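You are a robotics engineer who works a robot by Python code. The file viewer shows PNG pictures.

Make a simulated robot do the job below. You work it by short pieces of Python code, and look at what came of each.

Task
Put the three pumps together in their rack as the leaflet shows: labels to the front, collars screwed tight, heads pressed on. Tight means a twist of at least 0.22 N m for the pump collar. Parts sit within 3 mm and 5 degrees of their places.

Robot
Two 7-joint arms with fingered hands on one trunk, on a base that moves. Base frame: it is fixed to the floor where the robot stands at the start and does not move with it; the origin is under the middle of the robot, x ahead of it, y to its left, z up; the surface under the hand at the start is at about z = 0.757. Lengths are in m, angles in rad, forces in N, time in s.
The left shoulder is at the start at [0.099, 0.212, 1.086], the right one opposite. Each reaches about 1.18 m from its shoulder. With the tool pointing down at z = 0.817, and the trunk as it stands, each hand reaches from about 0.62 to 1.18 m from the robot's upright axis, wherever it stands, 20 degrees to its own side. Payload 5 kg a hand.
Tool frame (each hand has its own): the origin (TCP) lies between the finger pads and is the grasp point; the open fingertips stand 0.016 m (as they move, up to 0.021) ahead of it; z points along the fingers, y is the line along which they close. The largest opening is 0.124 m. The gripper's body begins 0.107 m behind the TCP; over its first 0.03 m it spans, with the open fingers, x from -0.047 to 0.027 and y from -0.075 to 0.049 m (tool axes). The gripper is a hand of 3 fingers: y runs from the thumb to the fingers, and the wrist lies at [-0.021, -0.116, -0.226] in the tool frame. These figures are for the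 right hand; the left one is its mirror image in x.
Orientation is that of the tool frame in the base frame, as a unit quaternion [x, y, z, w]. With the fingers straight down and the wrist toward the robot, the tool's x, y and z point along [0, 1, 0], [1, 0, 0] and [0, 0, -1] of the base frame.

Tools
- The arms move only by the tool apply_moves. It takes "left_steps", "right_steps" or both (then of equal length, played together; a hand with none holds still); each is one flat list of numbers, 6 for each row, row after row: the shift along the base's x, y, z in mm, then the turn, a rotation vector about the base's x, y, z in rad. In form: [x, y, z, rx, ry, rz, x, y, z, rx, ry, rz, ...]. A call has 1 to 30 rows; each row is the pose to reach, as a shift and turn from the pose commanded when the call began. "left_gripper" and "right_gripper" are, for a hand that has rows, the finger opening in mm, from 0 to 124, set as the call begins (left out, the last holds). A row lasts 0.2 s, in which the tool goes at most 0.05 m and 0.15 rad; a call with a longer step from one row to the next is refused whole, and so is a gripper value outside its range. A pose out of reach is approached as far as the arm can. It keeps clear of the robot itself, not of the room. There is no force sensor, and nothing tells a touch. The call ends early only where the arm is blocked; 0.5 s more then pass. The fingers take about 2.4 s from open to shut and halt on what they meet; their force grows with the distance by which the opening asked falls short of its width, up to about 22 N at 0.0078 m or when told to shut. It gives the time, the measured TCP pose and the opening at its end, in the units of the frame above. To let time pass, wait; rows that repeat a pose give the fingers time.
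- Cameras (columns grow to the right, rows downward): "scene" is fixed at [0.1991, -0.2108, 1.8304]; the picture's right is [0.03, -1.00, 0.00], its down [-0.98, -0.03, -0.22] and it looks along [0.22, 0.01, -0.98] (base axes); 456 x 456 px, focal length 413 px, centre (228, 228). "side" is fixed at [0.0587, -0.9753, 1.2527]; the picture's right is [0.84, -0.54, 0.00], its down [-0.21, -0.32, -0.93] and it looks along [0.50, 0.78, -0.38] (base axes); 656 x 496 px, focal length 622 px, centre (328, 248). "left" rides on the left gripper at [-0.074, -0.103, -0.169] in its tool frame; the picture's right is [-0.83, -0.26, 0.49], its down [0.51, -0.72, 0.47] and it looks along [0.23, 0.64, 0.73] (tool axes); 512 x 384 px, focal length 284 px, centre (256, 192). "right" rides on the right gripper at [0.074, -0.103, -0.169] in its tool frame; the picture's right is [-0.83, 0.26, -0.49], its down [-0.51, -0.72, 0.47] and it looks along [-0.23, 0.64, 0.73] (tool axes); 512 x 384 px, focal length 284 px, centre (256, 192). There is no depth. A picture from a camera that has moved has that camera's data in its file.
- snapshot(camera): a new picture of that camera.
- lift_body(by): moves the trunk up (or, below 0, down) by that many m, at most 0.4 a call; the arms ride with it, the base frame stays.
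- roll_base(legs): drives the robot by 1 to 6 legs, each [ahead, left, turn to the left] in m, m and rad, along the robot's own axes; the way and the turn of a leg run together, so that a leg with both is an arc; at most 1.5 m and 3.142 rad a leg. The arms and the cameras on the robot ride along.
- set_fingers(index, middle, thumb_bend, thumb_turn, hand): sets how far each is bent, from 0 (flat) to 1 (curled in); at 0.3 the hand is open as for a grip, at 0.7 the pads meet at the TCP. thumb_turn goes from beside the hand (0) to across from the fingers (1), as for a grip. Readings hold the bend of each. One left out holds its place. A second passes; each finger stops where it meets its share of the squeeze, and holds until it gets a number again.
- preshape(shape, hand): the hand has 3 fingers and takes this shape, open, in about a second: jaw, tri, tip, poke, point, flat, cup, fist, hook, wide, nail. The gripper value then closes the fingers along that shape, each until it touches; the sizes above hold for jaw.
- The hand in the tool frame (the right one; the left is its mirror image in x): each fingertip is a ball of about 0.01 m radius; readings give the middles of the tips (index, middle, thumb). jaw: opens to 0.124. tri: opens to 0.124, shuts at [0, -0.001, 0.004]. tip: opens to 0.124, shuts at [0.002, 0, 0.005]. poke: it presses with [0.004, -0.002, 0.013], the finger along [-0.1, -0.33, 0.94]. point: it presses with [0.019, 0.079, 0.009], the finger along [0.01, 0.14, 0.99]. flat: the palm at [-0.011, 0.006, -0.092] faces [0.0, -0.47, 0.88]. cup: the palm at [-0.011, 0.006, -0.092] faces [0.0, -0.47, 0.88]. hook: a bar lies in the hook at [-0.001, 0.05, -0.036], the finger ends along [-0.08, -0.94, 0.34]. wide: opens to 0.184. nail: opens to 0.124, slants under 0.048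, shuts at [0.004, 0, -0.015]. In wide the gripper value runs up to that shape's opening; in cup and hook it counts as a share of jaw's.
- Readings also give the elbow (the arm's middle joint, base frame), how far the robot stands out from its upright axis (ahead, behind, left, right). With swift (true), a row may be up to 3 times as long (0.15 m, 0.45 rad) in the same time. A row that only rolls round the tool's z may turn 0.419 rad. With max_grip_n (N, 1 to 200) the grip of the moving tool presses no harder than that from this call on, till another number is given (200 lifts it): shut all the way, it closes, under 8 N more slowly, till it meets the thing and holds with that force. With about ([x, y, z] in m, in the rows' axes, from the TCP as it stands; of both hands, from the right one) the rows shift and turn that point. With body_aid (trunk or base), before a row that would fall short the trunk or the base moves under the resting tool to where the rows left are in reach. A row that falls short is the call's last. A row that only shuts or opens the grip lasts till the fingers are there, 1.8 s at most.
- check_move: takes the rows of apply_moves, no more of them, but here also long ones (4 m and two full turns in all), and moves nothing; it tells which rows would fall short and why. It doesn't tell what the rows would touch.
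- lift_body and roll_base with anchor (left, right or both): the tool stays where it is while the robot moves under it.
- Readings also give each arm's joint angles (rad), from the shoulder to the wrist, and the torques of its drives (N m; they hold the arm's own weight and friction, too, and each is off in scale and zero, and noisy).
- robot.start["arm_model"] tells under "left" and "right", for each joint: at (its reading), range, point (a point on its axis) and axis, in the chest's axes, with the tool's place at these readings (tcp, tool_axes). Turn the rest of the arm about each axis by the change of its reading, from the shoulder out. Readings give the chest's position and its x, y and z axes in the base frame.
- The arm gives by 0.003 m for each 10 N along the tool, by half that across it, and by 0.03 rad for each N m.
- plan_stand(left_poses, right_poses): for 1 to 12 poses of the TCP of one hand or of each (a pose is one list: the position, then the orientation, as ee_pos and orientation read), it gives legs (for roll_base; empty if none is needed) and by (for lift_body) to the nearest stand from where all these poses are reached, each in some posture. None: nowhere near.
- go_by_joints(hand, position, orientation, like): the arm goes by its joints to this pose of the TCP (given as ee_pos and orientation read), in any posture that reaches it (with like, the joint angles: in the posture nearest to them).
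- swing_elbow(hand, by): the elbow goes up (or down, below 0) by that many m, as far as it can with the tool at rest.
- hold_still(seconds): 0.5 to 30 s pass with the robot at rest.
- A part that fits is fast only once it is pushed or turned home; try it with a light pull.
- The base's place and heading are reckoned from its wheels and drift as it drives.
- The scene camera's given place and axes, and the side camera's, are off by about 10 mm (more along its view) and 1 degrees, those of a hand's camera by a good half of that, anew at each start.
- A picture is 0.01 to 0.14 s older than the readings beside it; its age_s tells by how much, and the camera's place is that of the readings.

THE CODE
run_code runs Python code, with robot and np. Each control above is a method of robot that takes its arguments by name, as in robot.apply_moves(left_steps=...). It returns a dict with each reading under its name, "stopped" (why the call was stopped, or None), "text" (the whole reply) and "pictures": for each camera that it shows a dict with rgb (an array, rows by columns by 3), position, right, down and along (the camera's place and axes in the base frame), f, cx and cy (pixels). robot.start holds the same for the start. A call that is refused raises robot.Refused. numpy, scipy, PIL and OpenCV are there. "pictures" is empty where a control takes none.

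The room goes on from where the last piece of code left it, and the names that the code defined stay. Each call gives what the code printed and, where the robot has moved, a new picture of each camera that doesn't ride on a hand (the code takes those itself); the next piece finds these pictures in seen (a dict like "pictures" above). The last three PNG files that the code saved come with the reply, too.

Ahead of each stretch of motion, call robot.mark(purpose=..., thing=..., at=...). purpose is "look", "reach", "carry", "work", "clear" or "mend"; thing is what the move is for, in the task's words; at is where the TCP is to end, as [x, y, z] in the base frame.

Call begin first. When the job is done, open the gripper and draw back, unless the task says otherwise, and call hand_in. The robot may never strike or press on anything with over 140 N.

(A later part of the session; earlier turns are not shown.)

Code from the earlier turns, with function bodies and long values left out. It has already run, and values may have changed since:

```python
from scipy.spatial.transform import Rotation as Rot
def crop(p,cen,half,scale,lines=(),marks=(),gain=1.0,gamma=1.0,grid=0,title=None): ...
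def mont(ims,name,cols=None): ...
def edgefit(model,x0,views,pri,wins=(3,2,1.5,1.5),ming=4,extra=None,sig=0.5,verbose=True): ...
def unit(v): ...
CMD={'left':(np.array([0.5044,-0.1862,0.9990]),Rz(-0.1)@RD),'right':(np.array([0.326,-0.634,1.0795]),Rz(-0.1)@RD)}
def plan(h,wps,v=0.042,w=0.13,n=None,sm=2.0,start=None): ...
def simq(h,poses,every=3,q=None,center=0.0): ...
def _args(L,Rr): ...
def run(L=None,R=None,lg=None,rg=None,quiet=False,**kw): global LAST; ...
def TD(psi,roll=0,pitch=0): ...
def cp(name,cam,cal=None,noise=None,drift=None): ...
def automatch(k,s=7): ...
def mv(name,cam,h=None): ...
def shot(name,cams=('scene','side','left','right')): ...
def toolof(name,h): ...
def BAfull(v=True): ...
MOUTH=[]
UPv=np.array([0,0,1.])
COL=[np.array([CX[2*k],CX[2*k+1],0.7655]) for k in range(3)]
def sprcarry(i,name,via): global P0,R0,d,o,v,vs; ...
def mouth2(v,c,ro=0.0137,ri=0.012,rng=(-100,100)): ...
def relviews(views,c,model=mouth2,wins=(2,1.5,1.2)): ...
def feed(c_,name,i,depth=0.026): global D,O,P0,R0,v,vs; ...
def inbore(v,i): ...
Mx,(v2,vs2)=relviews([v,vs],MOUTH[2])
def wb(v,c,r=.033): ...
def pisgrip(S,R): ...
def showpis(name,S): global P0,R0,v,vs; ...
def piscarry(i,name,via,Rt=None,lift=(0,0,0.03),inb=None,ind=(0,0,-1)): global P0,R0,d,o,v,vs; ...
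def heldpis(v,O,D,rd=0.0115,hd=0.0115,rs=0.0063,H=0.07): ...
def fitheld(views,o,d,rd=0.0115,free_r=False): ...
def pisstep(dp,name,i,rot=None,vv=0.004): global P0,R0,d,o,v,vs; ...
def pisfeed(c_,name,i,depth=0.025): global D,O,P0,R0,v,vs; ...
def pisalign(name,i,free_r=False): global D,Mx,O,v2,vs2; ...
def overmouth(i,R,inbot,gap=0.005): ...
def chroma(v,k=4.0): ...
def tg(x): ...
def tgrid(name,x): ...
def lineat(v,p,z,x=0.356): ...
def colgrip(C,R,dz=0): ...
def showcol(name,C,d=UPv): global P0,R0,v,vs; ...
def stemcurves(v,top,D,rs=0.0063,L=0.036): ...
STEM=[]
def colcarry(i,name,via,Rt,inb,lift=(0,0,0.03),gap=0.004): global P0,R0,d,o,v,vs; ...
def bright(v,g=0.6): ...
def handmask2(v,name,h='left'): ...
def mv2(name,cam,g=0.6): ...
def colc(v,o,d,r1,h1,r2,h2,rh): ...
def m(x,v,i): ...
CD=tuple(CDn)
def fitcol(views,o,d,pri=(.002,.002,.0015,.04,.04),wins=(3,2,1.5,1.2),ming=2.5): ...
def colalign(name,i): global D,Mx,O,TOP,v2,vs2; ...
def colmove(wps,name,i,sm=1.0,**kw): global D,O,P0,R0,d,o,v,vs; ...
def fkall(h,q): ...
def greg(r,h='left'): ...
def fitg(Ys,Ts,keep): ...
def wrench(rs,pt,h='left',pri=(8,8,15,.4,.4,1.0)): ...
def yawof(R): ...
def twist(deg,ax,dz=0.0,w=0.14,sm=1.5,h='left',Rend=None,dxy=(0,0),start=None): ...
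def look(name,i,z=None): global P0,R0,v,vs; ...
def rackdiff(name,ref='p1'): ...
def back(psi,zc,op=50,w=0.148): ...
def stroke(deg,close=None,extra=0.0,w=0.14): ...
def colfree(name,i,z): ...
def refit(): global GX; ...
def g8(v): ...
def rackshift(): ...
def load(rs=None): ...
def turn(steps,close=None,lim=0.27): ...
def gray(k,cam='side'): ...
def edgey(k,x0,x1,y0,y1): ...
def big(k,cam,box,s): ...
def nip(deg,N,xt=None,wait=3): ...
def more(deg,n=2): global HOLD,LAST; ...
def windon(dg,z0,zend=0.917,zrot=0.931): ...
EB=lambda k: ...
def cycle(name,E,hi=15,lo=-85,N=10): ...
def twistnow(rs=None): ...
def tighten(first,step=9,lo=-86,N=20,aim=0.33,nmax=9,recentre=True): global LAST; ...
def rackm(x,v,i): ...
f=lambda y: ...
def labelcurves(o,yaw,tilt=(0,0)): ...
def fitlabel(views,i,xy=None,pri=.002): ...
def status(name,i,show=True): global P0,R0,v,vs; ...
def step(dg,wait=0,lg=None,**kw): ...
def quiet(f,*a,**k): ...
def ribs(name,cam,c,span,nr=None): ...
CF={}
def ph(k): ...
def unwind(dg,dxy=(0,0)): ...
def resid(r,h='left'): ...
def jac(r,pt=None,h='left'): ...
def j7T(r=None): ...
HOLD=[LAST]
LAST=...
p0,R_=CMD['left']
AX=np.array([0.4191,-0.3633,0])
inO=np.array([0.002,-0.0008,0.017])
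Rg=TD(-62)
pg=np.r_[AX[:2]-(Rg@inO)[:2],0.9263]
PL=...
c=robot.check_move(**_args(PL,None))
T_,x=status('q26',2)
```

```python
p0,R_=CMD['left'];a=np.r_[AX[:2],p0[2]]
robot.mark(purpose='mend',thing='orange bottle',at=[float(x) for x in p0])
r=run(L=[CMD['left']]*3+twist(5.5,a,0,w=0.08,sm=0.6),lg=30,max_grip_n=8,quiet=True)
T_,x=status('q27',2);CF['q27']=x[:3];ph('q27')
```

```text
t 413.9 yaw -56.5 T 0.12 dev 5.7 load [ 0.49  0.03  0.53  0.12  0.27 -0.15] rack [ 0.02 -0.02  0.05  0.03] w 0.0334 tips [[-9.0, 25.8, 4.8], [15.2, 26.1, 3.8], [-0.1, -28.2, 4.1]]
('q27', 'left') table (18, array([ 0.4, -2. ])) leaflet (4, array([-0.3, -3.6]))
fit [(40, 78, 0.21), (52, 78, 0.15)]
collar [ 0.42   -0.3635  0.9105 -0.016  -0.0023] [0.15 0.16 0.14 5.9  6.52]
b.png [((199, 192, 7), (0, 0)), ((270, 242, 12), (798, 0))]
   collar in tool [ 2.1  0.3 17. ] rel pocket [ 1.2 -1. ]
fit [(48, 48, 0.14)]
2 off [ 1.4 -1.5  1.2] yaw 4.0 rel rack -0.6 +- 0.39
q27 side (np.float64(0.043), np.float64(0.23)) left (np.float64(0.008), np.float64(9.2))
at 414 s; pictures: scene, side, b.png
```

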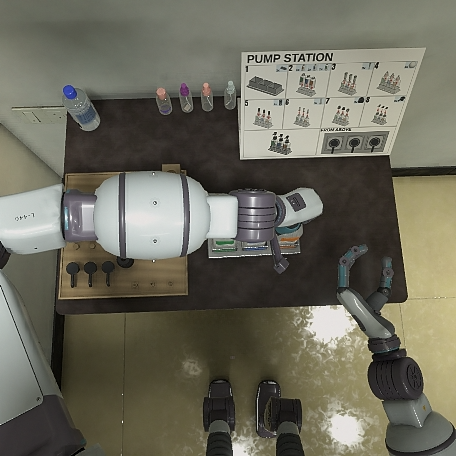

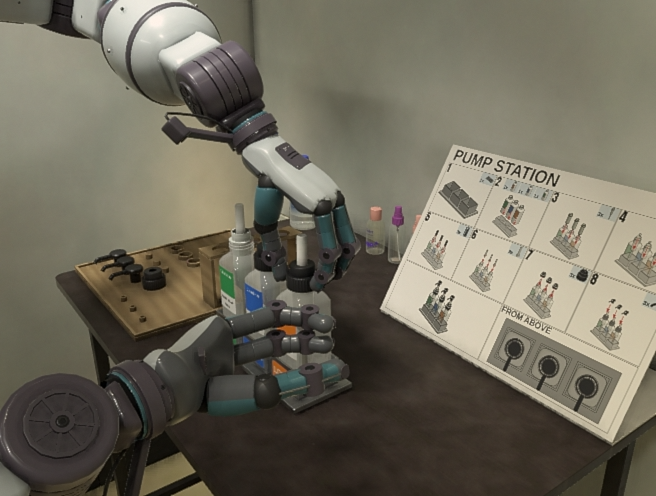

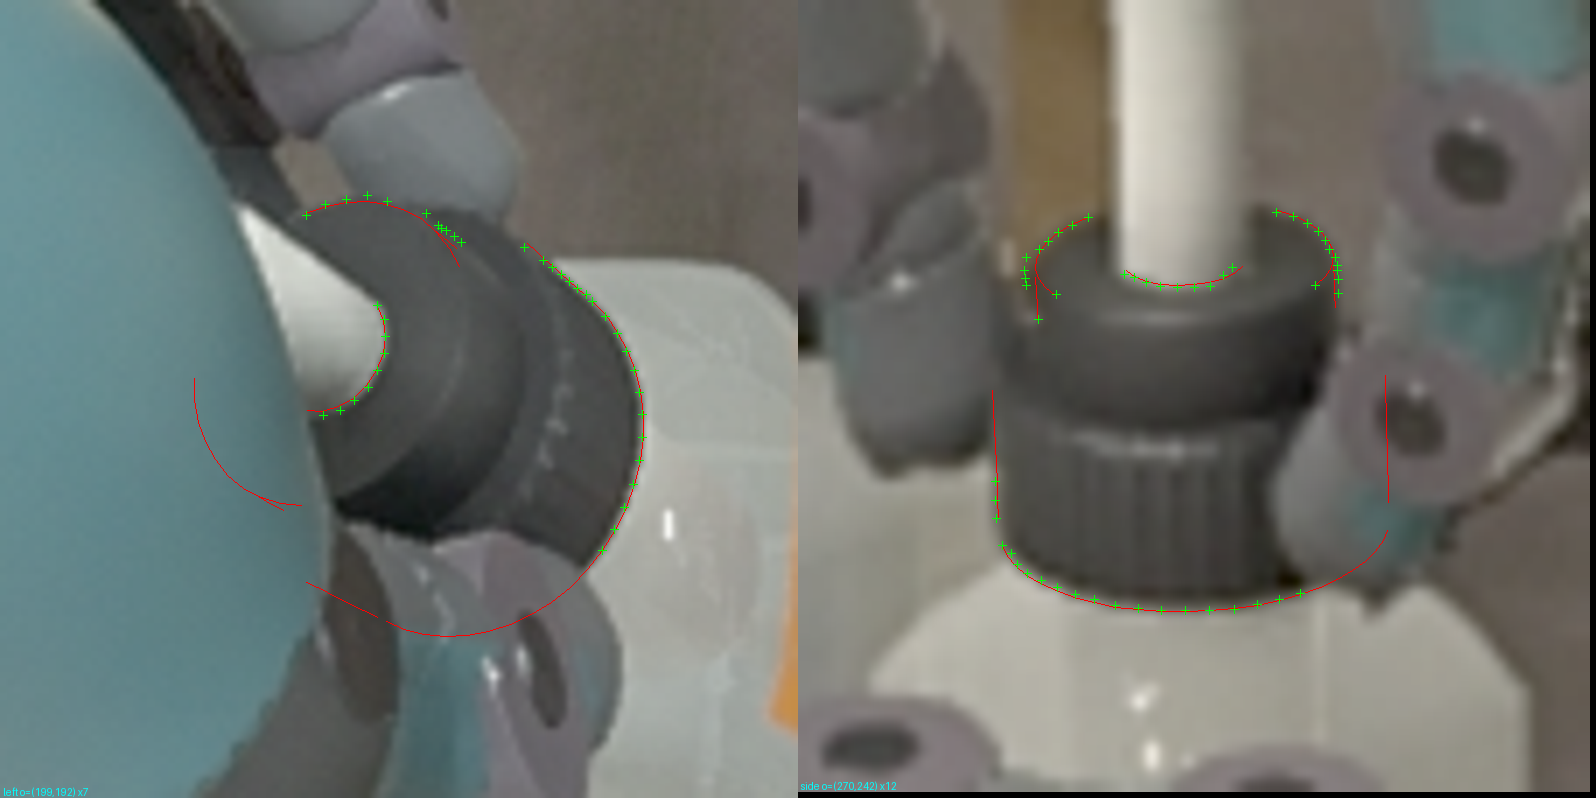

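```python
p0,R_=CMD['left']
for psi in(0,10):
    Rg=TD(psi);g=colgrip(COL[0],Rg,0.0);print(psi,g)
    PL=plan('left',[(p0+[0,0,0.088],None,0.032),((0.385,-0.19,1.014),TD(-25),0.046),(g+[0,-0.02,0.13],Rg,0.046),(g+[0,0,0.03],Rg,0.04),(g,Rg,0.018)],sm=1.5)
    print(len(PL));simq('left',PL,2)
```

```text
0 [0.3482 0.0426 0.782 ]
18
l 1 [ 0.418 -0.365  0.966] [ 1.87  0.65 -1.78  2.12  1.   -0.84  0.69] err 0.0 marg 0.39 elb [0.3  0.17 1.28]
l 3 [ 0.414 -0.344  1.013] [ 1.94  0.71 -1.75  2.19  1.05 -0.91  0.74] err 0.0 marg 0.33 elb [0.29 0.19 1.31]
l 5 [ 0.399 -0.263  1.014] [ 1.93  0.88 -1.75  2.32  0.92 -1.02  0.97] err 0.0 marg 0.19 elb [0.23 0.26 1.3 ]
l 7 [ 0.384 -0.181  1.008] [ 1.9   1.05 -1.76  2.42  0.83 -1.11  1.13] err 0.0 marg 0.09 elb [0.17 0.31 1.29]
l 9 [ 0.369 -0.1    0.971] [ 1.84  1.23 -1.8   2.45  0.7  -1.09  1.2 ] err 0.0 marg 0.06 elb [0.09 0.35 1.28]
l 11 [ 0.355 -0.018  0.932] [ 1.77  1.39 -1.84  2.44  0.58 -1.04  1.26] err 0.0 marg 0.08 elb [0.02 0.38 1.28]
l 13 [0.348 0.03  0.873] [ 1.68  1.44 -1.9   2.36  0.43 -0.95  1.35] err 0.0 marg 0.15 elb [-0.01  0.38  1.27]
l 15 [0.348 0.042 0.805] [ 1.58  1.39 -1.95  2.26  0.27 -0.87  1.46] err 0.0 marg 0.25 elb [0.01 0.37 1.25]
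l 17 [0.348 0.043 0.782] [ 1.55  1.36 -1.97  2.23  0.21 -0.85  1.51] err 0.0 marg 0.29 elb [0.02 0.37 1.25]
10 [0.3489 0.0428 0.782 ]
18
l 1 [ 0.418 -0.365  0.966] [ 1.87  0.65 -1.78  2.12  1.   -0.84  0.69] err 0.0 marg 0.39 elb [0.3  0.17 1.28]
l 3 [ 0.414 -0.344  1.013] [ 1.94  0.71 -1.75  2.19  1.05 -0.91  0.74] err 0.0 marg 0.33 elb [0.29 0.19 1.31]
l 5 [ 0.399 -0.263  1.014] [ 1.93  0.88 -1.75  2.32  0.92 -1.02  0.97] err 0.0 marg 0.19 elb [0.23 0.26 1.3 ]
l 7 [ 0.384 -0.181  1.008] [ 1.9   1.05 -1.75  2.42  0.82 -1.12  1.14] err 0.0 marg 0.09 elb [0.17 0.31 1.29]
l 9 [ 0.37  -0.099  0.971] [ 1.83  1.22 -1.79  2.46  0.68 -1.15  1.29] err 0.0 marg 0.05 elb [0.1  0.35 1.28]
l 11 [ 0.356 -0.018  0.932] [ 1.75  1.36 -1.83  2.45  0.55 -1.16  1.42] err 0.0 marg 0.06 elb [0.03 0.37 1.27]
l 13 [0.349 0.031 0.873] [ 1.66  1.4  -1.89  2.38  0.4  -1.1   1.54] err 0.0 marg 0.13 elb [0.01 0.38 1.27]
l 15 [0.349 0.042 0.805] [ 1.57  1.35 -1.94  2.28  0.25 -1.02  1.63] err 0.0 marg 0.23 elb [0.02 0.37 1.25]
l 17 [0.349 0.043 0.782] [ 1.54  1.33 -1.96  2.24  0.21 -1.    1.67] err 0.0 marg 0.27 elb [0.03 0.37 1.24]
at 414 s; pictures: none, as the robot has not moved
```

```python
p0,R_=CMD['left'];Rg=TD(0);g=colgrip(COL[0],Rg,0.0)
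PL=[CMD['left']]*2+plan('left',[(p0+[0,0,0.088],None,0.032),((0.405,-0.18,1.014),TD(-25),0.046),(g+[0.006,-0.02,0.125],Rg,0.046),(g+[0,0,0.035],Rg,0.04),(g,Rg,0.016)],sm=1.5)
print(np.round([p for p,_ in PL],3))
c=robot.check_move(**_args(PL,None));print(c['text']);assert 'every row' in c['text']
robot.mark(purpose='reach',thing='collar',at=[float(x) for x in g])
r=run(L=PL,lg=52)
shot('r1',('scene','side','left','right'));automatch(('r1','left'));BAfull(None)
v=cp('r1','left');vs=cp('r1','side');P0,R0=toolof('r1','left');print((P0-CMD['left'][0])*1000,rackshift(),'collar in tool',R0.T@(COL[0]-P0))
mont([crop(w,COL[0]+[0,0,.015],hf,s_,[c for c,_ in colc(w,COL[0],UPv,*CD)],gamma=.6) for w,hf,s_ in((v,(80,80),5),(vs,(44,44),9))],'a.png')
```

```text
[[ 0.418 -0.365  0.926]
 [ 0.418 -0.365  0.926]
 [ 0.418 -0.365  0.936]
 [ 0.418 -0.365  0.963]
 [ 0.418 -0.365  0.993]
 [ 0.417 -0.348  1.012]
 [ 0.414 -0.31   1.014]
 [ 0.411 -0.268  1.014]
 [ 0.408 -0.227  1.014]
 [ 0.404 -0.186  1.011]
 [ 0.397 -0.147  0.997]
 [ 0.387 -0.109  0.977]
 [ 0.378 -0.071  0.957]
 [ 0.368 -0.034  0.937]
 [ 0.359  0.003  0.916]
 [ 0.353  0.026  0.887]
 [ 0.35   0.035  0.851]
 [ 0.349  0.041  0.819]
 [ 0.348  0.043  0.8  ]
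 [ 0.348  0.043  0.787]
 [ 0.348  0.043  0.782]]
every row is in reach
left fingertips at the last pose, as now bent (base frame): [[0.374, 0.034, 0.778], [0.374, 0.059, 0.779], [0.32, 0.043, 0.779]]
left t 419.4 pos [0.3476 0.0434 0.7831] dev mm [-0.6  0.8  1.1] mrad [-4. -1.  1.] w 0.051 q [1.531, 1.372, -1.937, 2.232, 0.222, -0.846, 1.497] elb [0.0129, 0.3718, 1.2449]
   tips [[-0.0082, 0.0355, 0.0048], [0.0156, 0.035, 0.0049], [-0.0006, -0.0367, 0.0042]] bend [0.53, 0.53, 0.54, 1.0] tq [19.83, 12.94, 12.25, 11.88, -1.31, -0.07, -0.02]
('r1', 'left') table (0, None) leaflet (0, None)
[-0.1575  1.0766  0.7762] [ 0.02 -0.03  0.02  0.01] collar in tool [ 0.0037 -0.0006  0.0173]
a.png [((175, 171, 5), (0, 0)), ((110, 234, 9), (800, 0))]
at 419 s; pictures: scene, side, a.png
```

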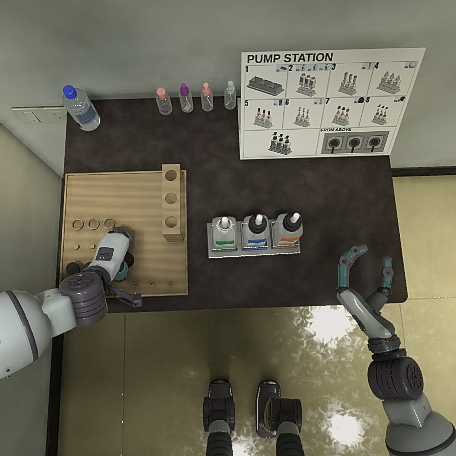

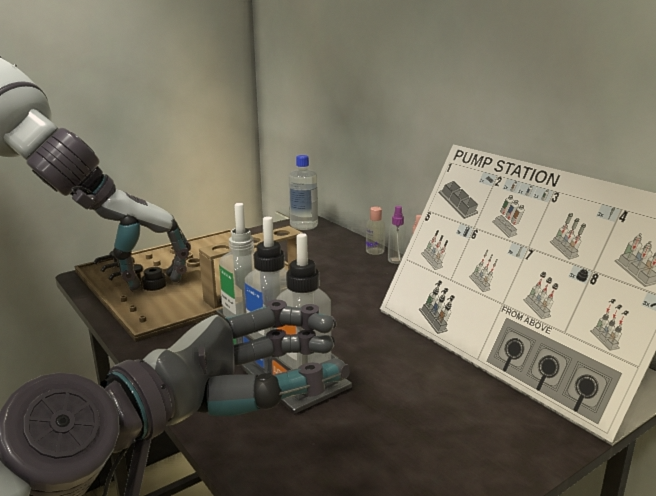

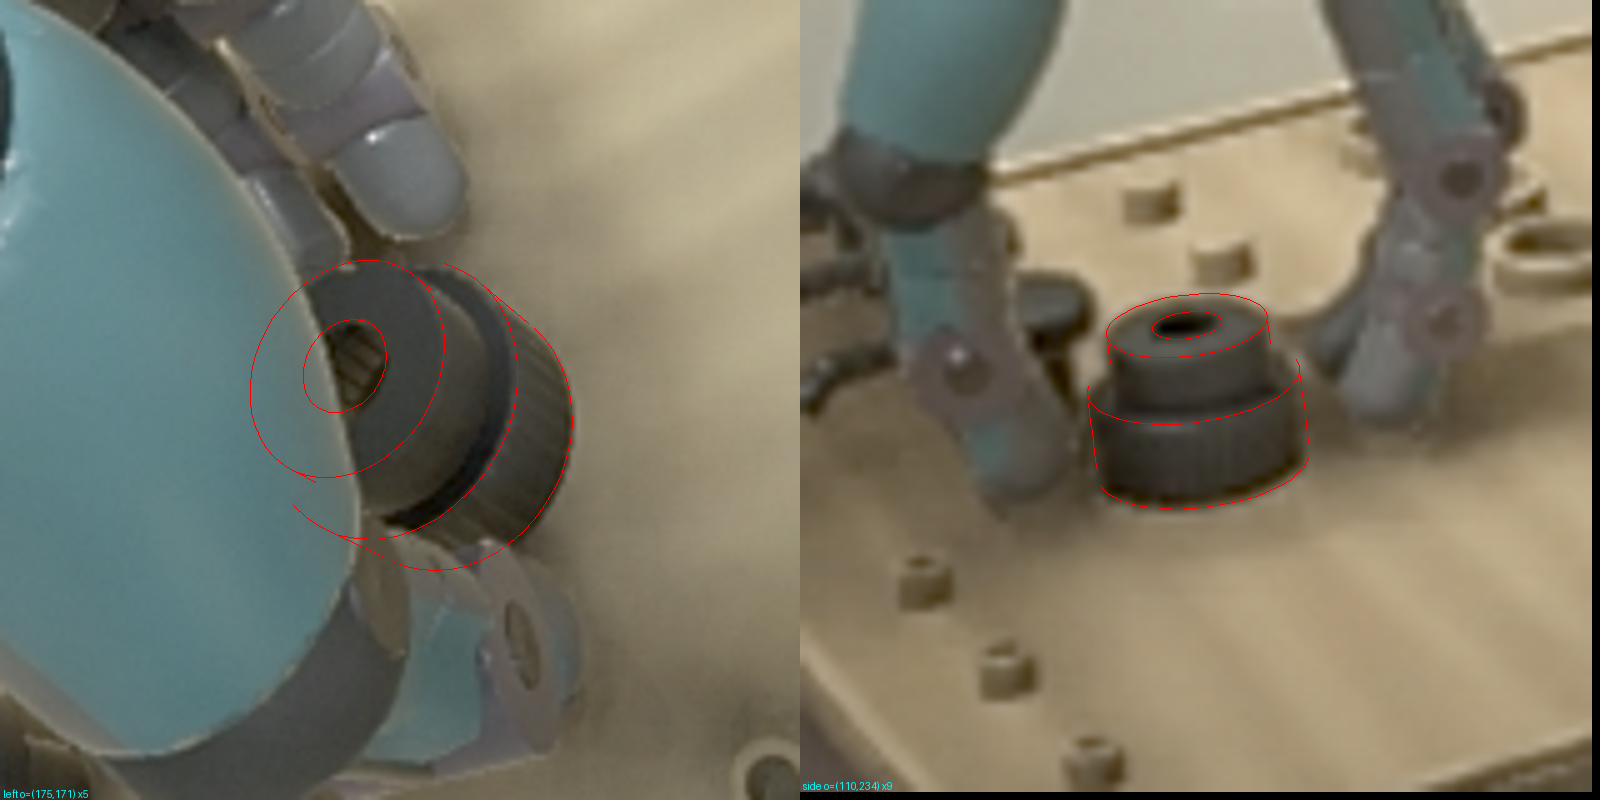

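```python
r=run(L=[CMD['left']]*3,lg=0,max_grip_n=10)
shot('r2',('scene','side','left'));BAfull(None)
P0,R0=toolof('r2','left');v=cp('r2','left')
O,D,T=fitcol([bright(v)],COL[0],UPv);inb=R0.T@(O-P0);print('in tool',inb,R0.T@D)
wl=mv('q14','left');ws=cp('r1','side');wc=cp('r1','scene')
x,s,T=edgefit(lambda x,v,i:mouth2(v,x),MOUTH[0],[wl,ws],(.002,.002,.0005),wins=(3,2,1.5,1.2),ming=4);print('mouth',x,s*1000);MG=x.copy()
def sm_(y,v,i):
    top=np.r_[y[:2],0.9794];return stemcurves(v,top,unit(top-(MG-[0,0,0.03])))
y,s,T2=edgefit(sm_,MG[:2],[wl,ws,wc],(.002,.002),wins=(3,2,1.5,1.2),ming=4);print('stem',y,s*1000)
mont([crop(w,MG+[0,0,0.015],hf,s_,[c for c,_ in mouth2(w,MG)]+[(c,(0,255,255)) for c,_ in sm_(y,w,0)],gamma=.8) for w,hf,s_ in((wl,(60,60),5),(ws,(30,30),10),(wc,(20,20),15))],'a.png',3)
```

```text
left t 421.0 pos [0.3475 0.0433 0.7835] dev mm [-0.7  0.7  1.5] mrad [-4. -1.  1.] w 0.034 q [1.531, 1.374, -1.937, 2.234, 0.222, -0.846, 1.497] elb [0.0158, 0.3724, 1.2449]
   tips [[-0.0077, 0.0248, 0.0052], [0.0146, 0.028, 0.0052], [0.0004, -0.0278, 0.0035]] bend [0.6, 0.59, 0.59, 1.0] tq [19.8, 11.77, 12.31, 11.2, -1.25, -0.11, -0.07]
fit [(67, 144, 0.3)]
[  0.5   1.   -0.2   5.3 -16.5] [ 0.48  0.24  0.83  7.32 10.08]
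in tool [ 0.0051 -0.0002  0.0176] [ 0.0015  0.0181 -0.9998]
fit [(14, 22, 0.19), (35, 38, 0.31)]
mouth [ 0.4075 -0.2099  0.9396] [0.1927 0.1634 0.2305]
fit [(32, 32, 0.35), (22, 32, 0.33), (20, 20, 0.08)]
stem [ 0.4073 -0.2093] [0.1467 0.1117]
a.png [((103, 305, 5), (0, 0)), ((210, 191, 10), (600, 0)), ((205, 203, 15), (1200, 0))]
at 421 s; pictures: scene, side, a.png
```

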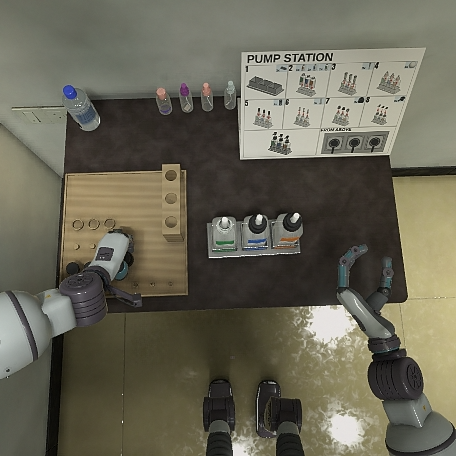

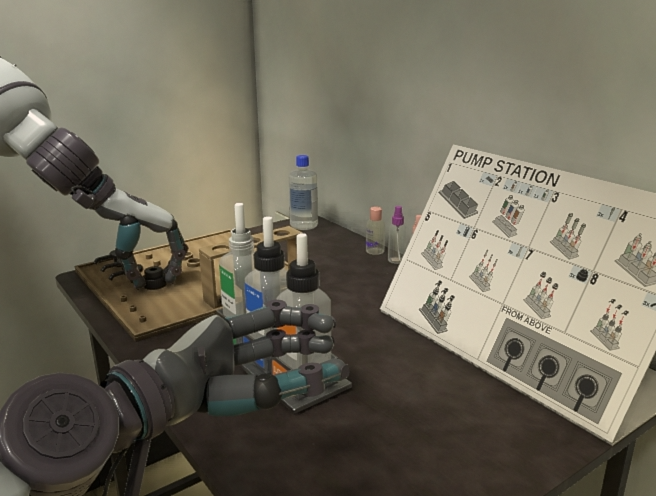

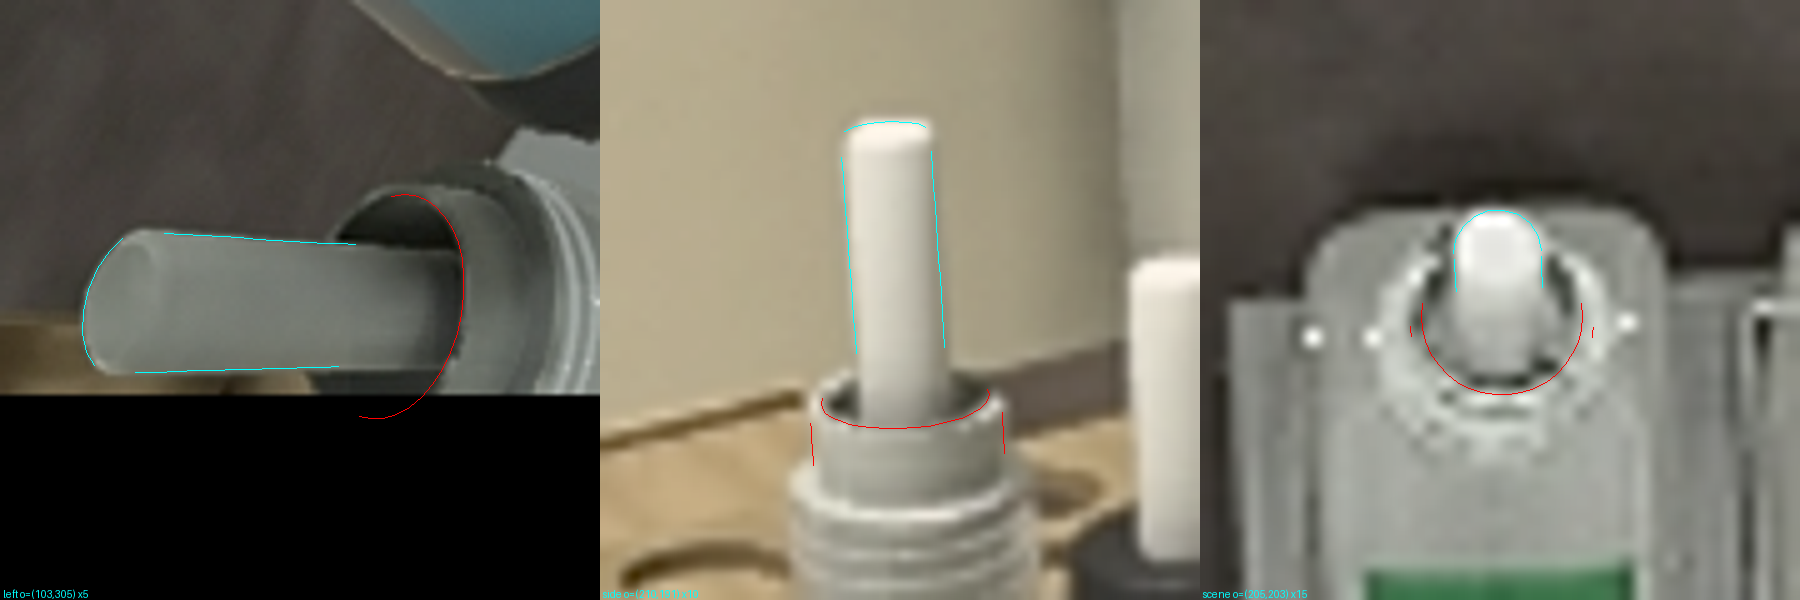

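```python
MOUTH[0]=np.array([0.4075,-0.2093,0.9395]);STEM[0]=np.array([0.4073,-0.2092,0.9794])
inb=np.array([0.0049,-0.0005,0.0175])
colcarry(0,'r3',[((0.358,0.01,0.89),TD(-5),0.045),((0.392,-0.12,1.012),TD(-32),0.045)],TD(-50),inb)
colalign('r3',0)
```

```text
[ 0.4037 -0.2134  0.9999] 13
l 2 [0.351 0.033 0.834] [ 1.61  1.41 -1.91  2.31  0.35 -0.89  1.38] err 0.0 marg 0.21 elb [0.   0.38 1.26]
l 5 [ 0.371 -0.041  0.937] [ 1.79  1.36 -1.82  2.4   0.69 -0.94  1.06] err 0.0 marg 0.12 elb [0.03 0.37 1.28]
l 8 [ 0.394 -0.136  1.011] [ 1.93  1.19 -1.76  2.36  1.02 -0.91  0.73] err 0.0 marg 0.15 elb [0.11 0.34 1.3 ]
l 11 [ 0.403 -0.21   1.003] [ 1.93  1.02 -1.77  2.28  1.12 -0.84  0.54] err 0.0 marg 0.23 elb [0.18 0.3  1.3 ]
l 12 [ 0.404 -0.213  1.   ] [ 1.93  1.01 -1.77  2.28  1.11 -0.84  0.55] err 0.0 marg 0.23 elb [0.19 0.3  1.3 ]
every row is in reach
left fingertips at the last pose, as now bent (base frame): [[0.413, -0.237, 0.996], [0.432, -0.224, 0.996], [0.386, -0.192, 0.998]]
left t 424.1 pos [ 0.403  -0.2132  1.0012] dev mm [-0.7  0.2  1.3] mrad [-2. -1. -0.] w 0.0337 q [1.948, 1.009, -1.796, 2.279, 1.114, -0.827, 0.562] elb [0.187, 0.2956, 1.3034]
   tips [[-0.0077, 0.0248, 0.0052], [0.0146, 0.028, 0.0052], [0.0004, -0.0278, 0.0035]] bend [0.6, 0.59, 0.59, 1.0] tq [31.55, 1.18, 16.3, 6.28, -0.63, 0.9, -0.17]
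('r3', 'left') table (24, array([-0.8, -1.8])) leaflet (27, array([ 0.3, -3.9]))
[ 0.6544 -0.09    0.897 ]
a.png [((203, 196, 6), (0, 0)), ((195, 165, 9), (792, 0))]
fit [(18, 22, 0.2), (36, 38, 0.29)]
left shift px [0.2  0.22]
side shift px [ 0.55 -0.15]
mouth [ 0.4077 -0.2095  0.9391] [ 0.2153 -0.1972 -0.3984]
fit [(28, 28, 0.09)]
stem top across side view vs mouth -0.8230540924563533 earlier -0.2234189358785919
fit [(62, 144, 0.21), (79, 144, 0.35)]
[  0.3   0.1   0.4 -20.2  -1.8] [0.19 0.19 0.13 7.52 6.28]
bottom rel mouth [ 0.3316 -0.4553 44.5865] hole rel mouth [ 0.4056 -1.0141 74.5812] D [ 0.0025 -0.0186  0.9998] in tool [ 0.0052 -0.0004  0.0171] [-0.0116  0.0166 -0.9998] STEM rel mouth [-0.4153  0.2972 40.2984]
b.png [((209, 203, 7), (0, 0)), ((200, 165, 10), (800, 0))]
at 424 s; pictures: scene, side, a.png, b.png
```

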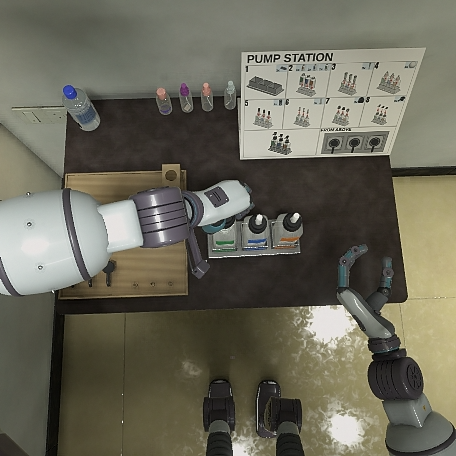

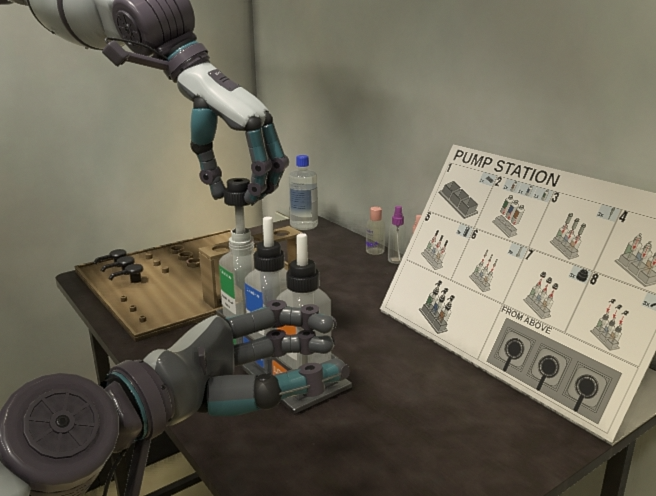

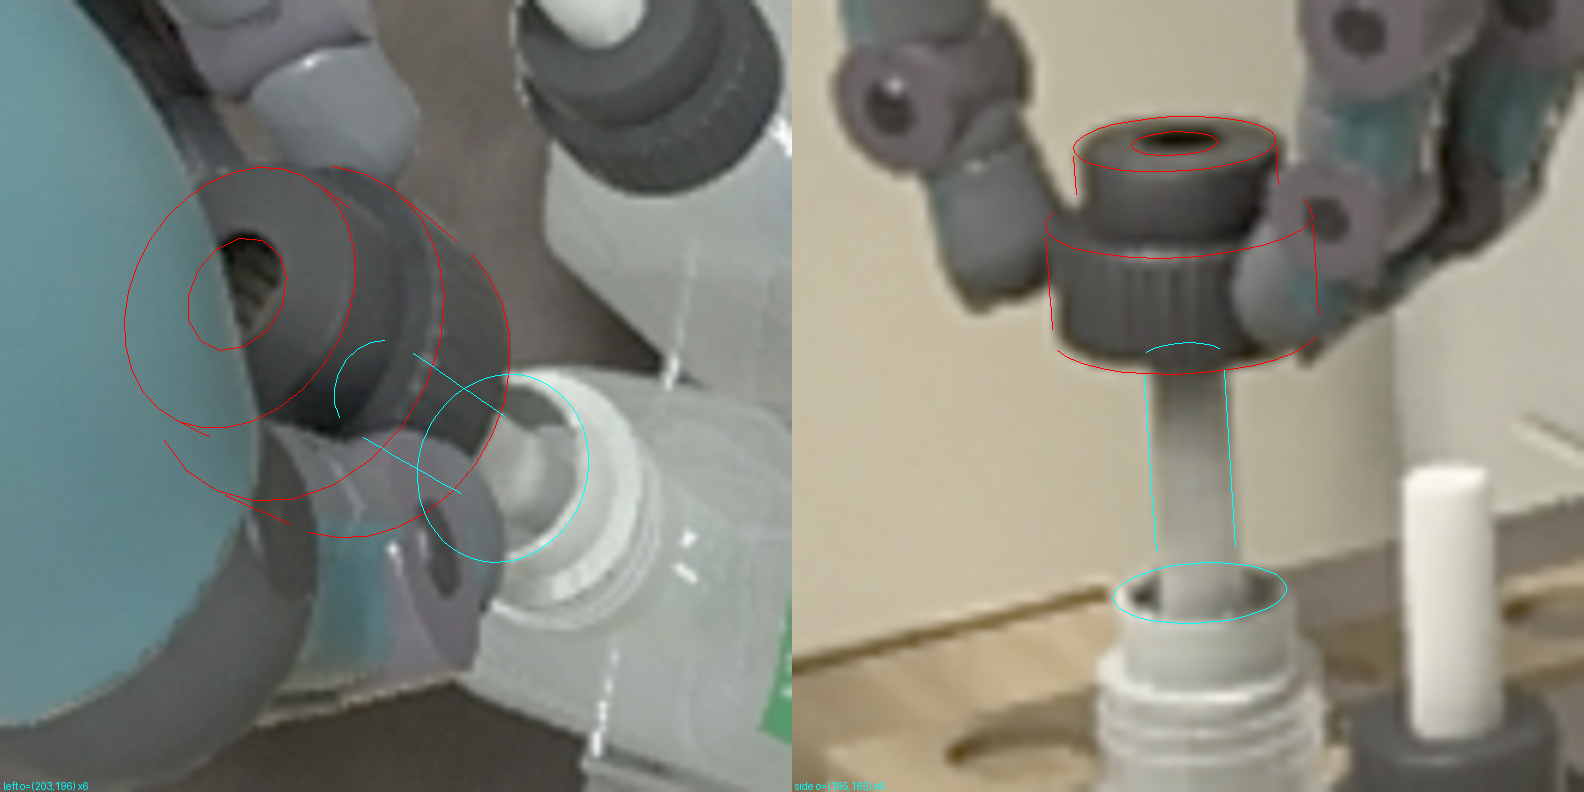

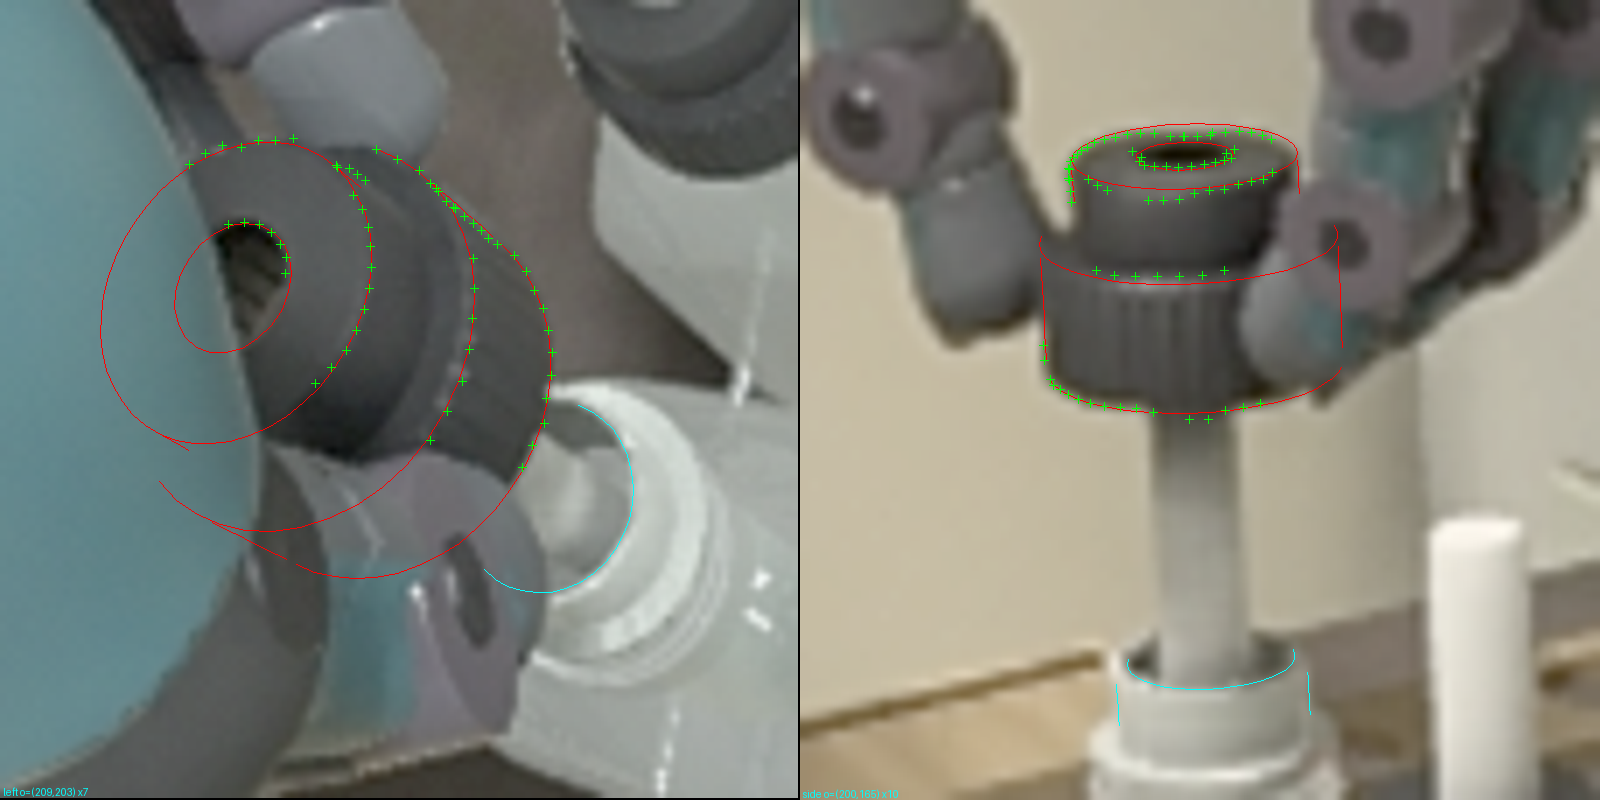

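```python
Dt=unit(D+0.011*R0[:,0]);rot=Rot.from_rotvec(np.cross(Dt,UPv)).as_matrix();D=Dt;O=TOP-D*0.03
sh=np.array([-0.0008,0.0012,0])
robot.mark(purpose='carry',thing='collar',at=[0.404,-0.213,0.935])
colmove([(sh+[0,0,-0.022],0.014,rot),(sh+[0,0,-0.039],0.007,rot)],'r4',0)
print(np.round(load()[0],2),O,D)
x=colfree('r4',0,0.9445)
O=x[:3].copy();Df=unit(np.r_[x[3:5],1]);print('in tool',R0.T@(O-P0),R0.T@Df, Mx)
p0,R_=CMD['left'];ax=np.r_[(O-(P0-p0))[:2],p0[2]];print('ax',ax)
for dg in(65,75,85):
    PL=twist(dg,ax,-0.02);simq('left',PL,99)
```

```text
left t 425.6 pos [ 0.4018 -0.2123  0.9608] dev mm [-1.2  0.1 -0.1] mrad [ 2.  7. -2.] w 0.0338 q [1.869, 1.011, -1.808, 2.264, 1.011, -0.784, 0.581] elb [0.1859, 0.2975, 1.2799]
   tips [[-0.0077, 0.0248, 0.0052], [0.0146, 0.0261, 0.004], [0.0004, -0.0278, 0.0035]] bend [0.6, 0.59, 0.59, 1.0] tq [31.7, 2.67, 16.14, 7.24, -0.87, 0.76, -0.07]
('r4', 'left') table (21, array([-0.1, -0.2])) leaflet (29, array([ 1.5, -1.7]))
[0.9543 0.9288 0.9421]
a.png [((198, 196, 7), (0, 0)), ((199, 179, 10), (800, 0))]
[0.48 0.51 1.57 0.08 0.04 0.03] [ 0.4076 -0.2082  0.9447] [ 0.0031 -0.0031  1.    ]
fit [(40, 78, 0.27), (42, 78, 0.24)]
collar [ 0.4081 -0.2081  0.944  -0.023  -0.0178] [0.18 0.18 0.17 6.46 7.13]
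b.png [((196, 195, 7), (0, 0)), ((207, 185, 12), (798, 0))]
in tool [ 0.0053 -0.0001  0.0179] [-0.0299  0.0111 -0.9995] [ 0.4077 -0.2095  0.9391]
ax [ 0.4071 -0.2091  0.9609]
l 9 [ 0.408 -0.214  0.941] [ 1.67  0.77 -1.67  2.33  0.6  -1.68  1.83] err 0.0 marg 0.19 elb [0.26 0.22 1.21]
l 10 [ 0.409 -0.214  0.941] [ 1.65  0.72 -1.64  2.3   0.64 -1.81  1.98] err 0.0 marg 0.2 elb [0.27 0.2  1.2 ]
l 12 [ 0.41  -0.213  0.941] [ 1.62  0.67 -1.61  2.26  0.69 -1.93  2.12] err 0.0 marg 0.08 elb [0.28 0.18 1.19]
at 426 s; pictures: scene, side, a.png, b.png
```

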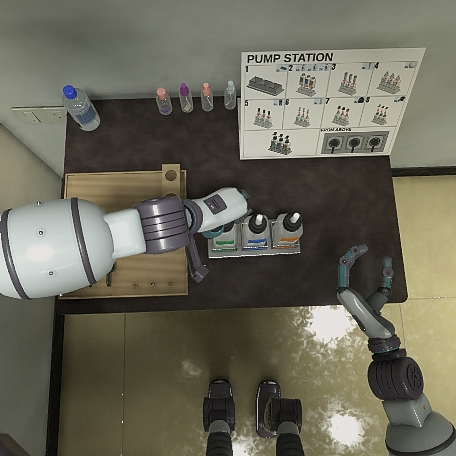

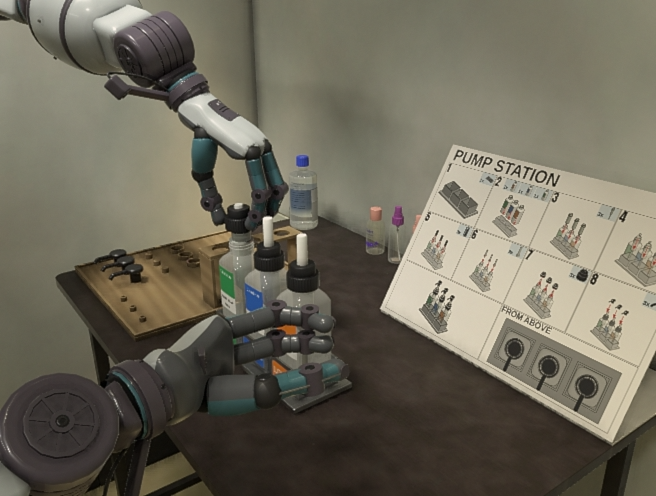

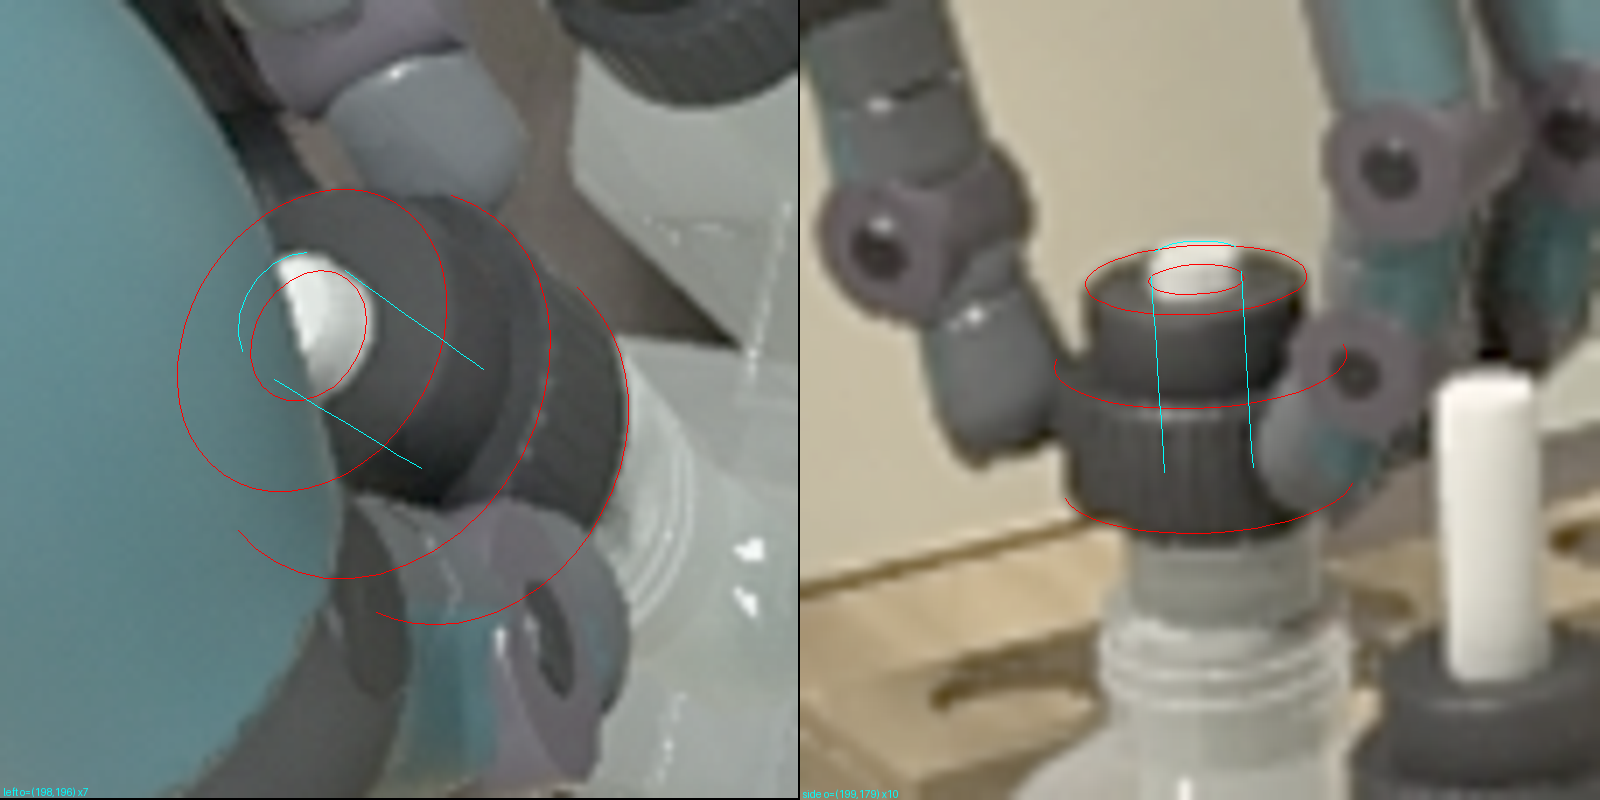

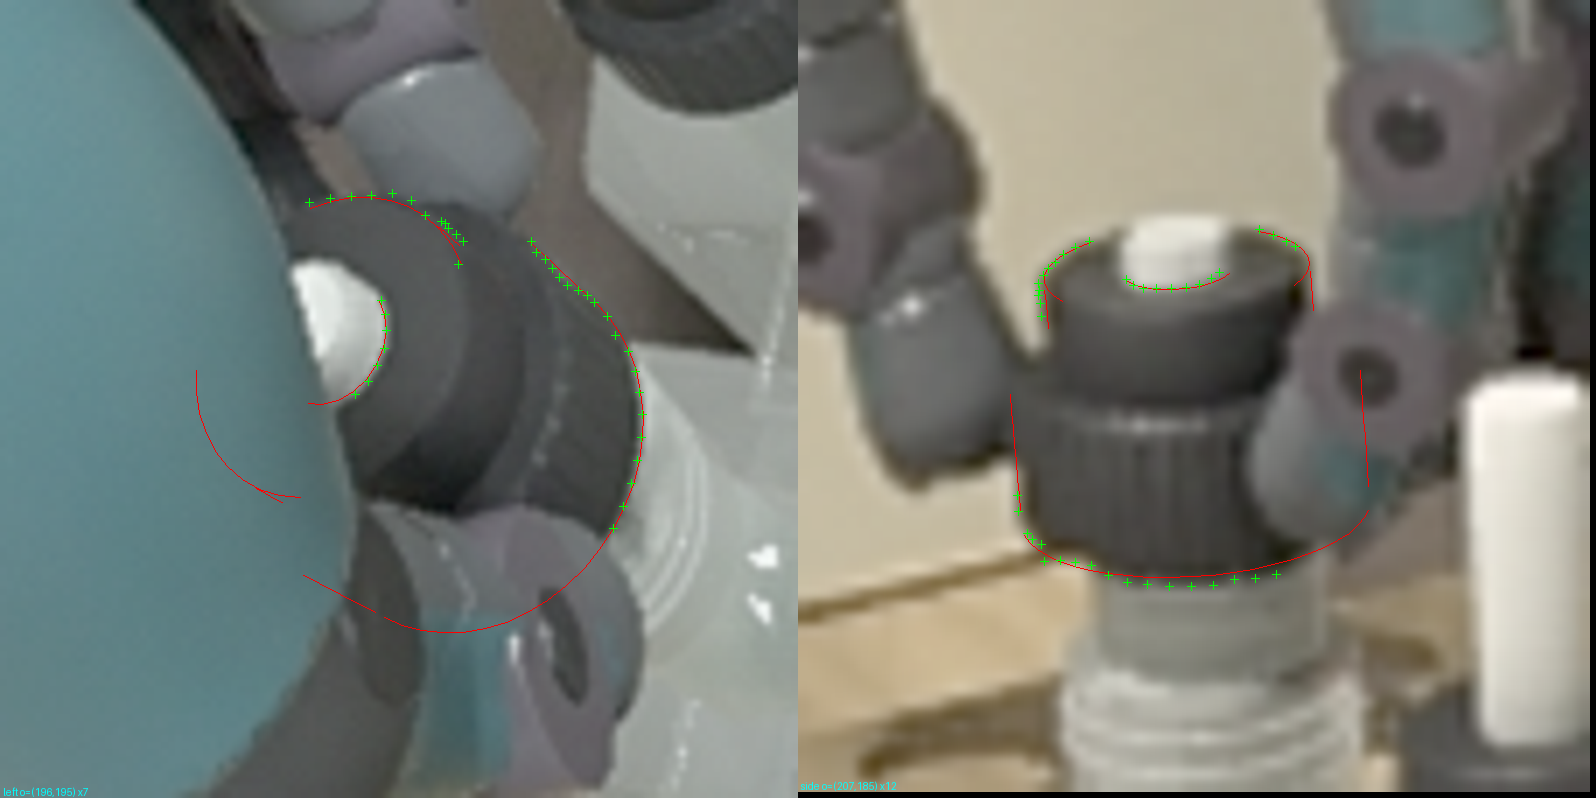

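```python
O=np.array([0.4078,-0.2082,0.9443]);inO=R0.T@(O-P0);inD=R0.T@UPv;print(inO)
AX=np.array([0.4071,-0.2103,0]);print(yawof(CMD['left'][1]))
PL=windon(78,O[2])
c=robot.check_move(**_args(PL,None));assert 'every row' in c['text'];print(len(PL))
robot.mark(purpose='carry',thing='collar',at=[float(x) for x in PL[-1][0]])
r=run(L=PL)
look('r5',0);x=colfree('r5',0,0.9187);print(rackshift(),'in tool',R0.T@(x[:3]-P0))
```

```text
[ 0.005  -0.0002  0.0175]
-50.00041674425107
dxy [ 0.0002 -0.0011]
14
left t 428.9 pos [ 0.4095 -0.2141  0.9354] dev mm [0.1 0.7 1.8] mrad [ 3. -3. -3.] w 0.0343 q [1.644, 0.696, -1.651, 2.285, 0.649, -1.843, 2.028] elb [0.2762, 0.1876, 1.1932]
   tips [[-0.0077, 0.0248, 0.0052], [0.016, 0.0271, 0.004], [0.0004, -0.0278, 0.0035]] bend [0.6, 0.6, 0.59, 1.0] tq [32.24, 3.62, 12.52, 8.48, -0.92, -0.4, -0.23]
('r5', 'left') table (4, array([ 0., -2.])) leaflet (11, array([ 1.1, -2.1]))
yaw 27.9 [0.4338 0.8075 1.9872]
collar [ 0.4076 -0.2094  0.9181] wrench [ 1.06 -0.89 -4.82  0.09  0.34 -0.05]
a.png [((198, 196, 7), (0, 0)), ((201, 194, 10), (800, 0))]
fit [(36, 78, 0.34), (33, 78, 0.33)]
collar [ 0.4072 -0.2095  0.9195  0.0078 -0.0235] [0.24 0.22 0.3  7.59 6.81]
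b.png [((195, 194, 7), (0, 0)), ((207, 201, 12), (798, 0))]
[ 0.02 -0.02  0.02 -0.  ] in tool [ 0.0052 -0.0006  0.0161]
at 429 s; pictures: scene, side, a.png, b.png
```

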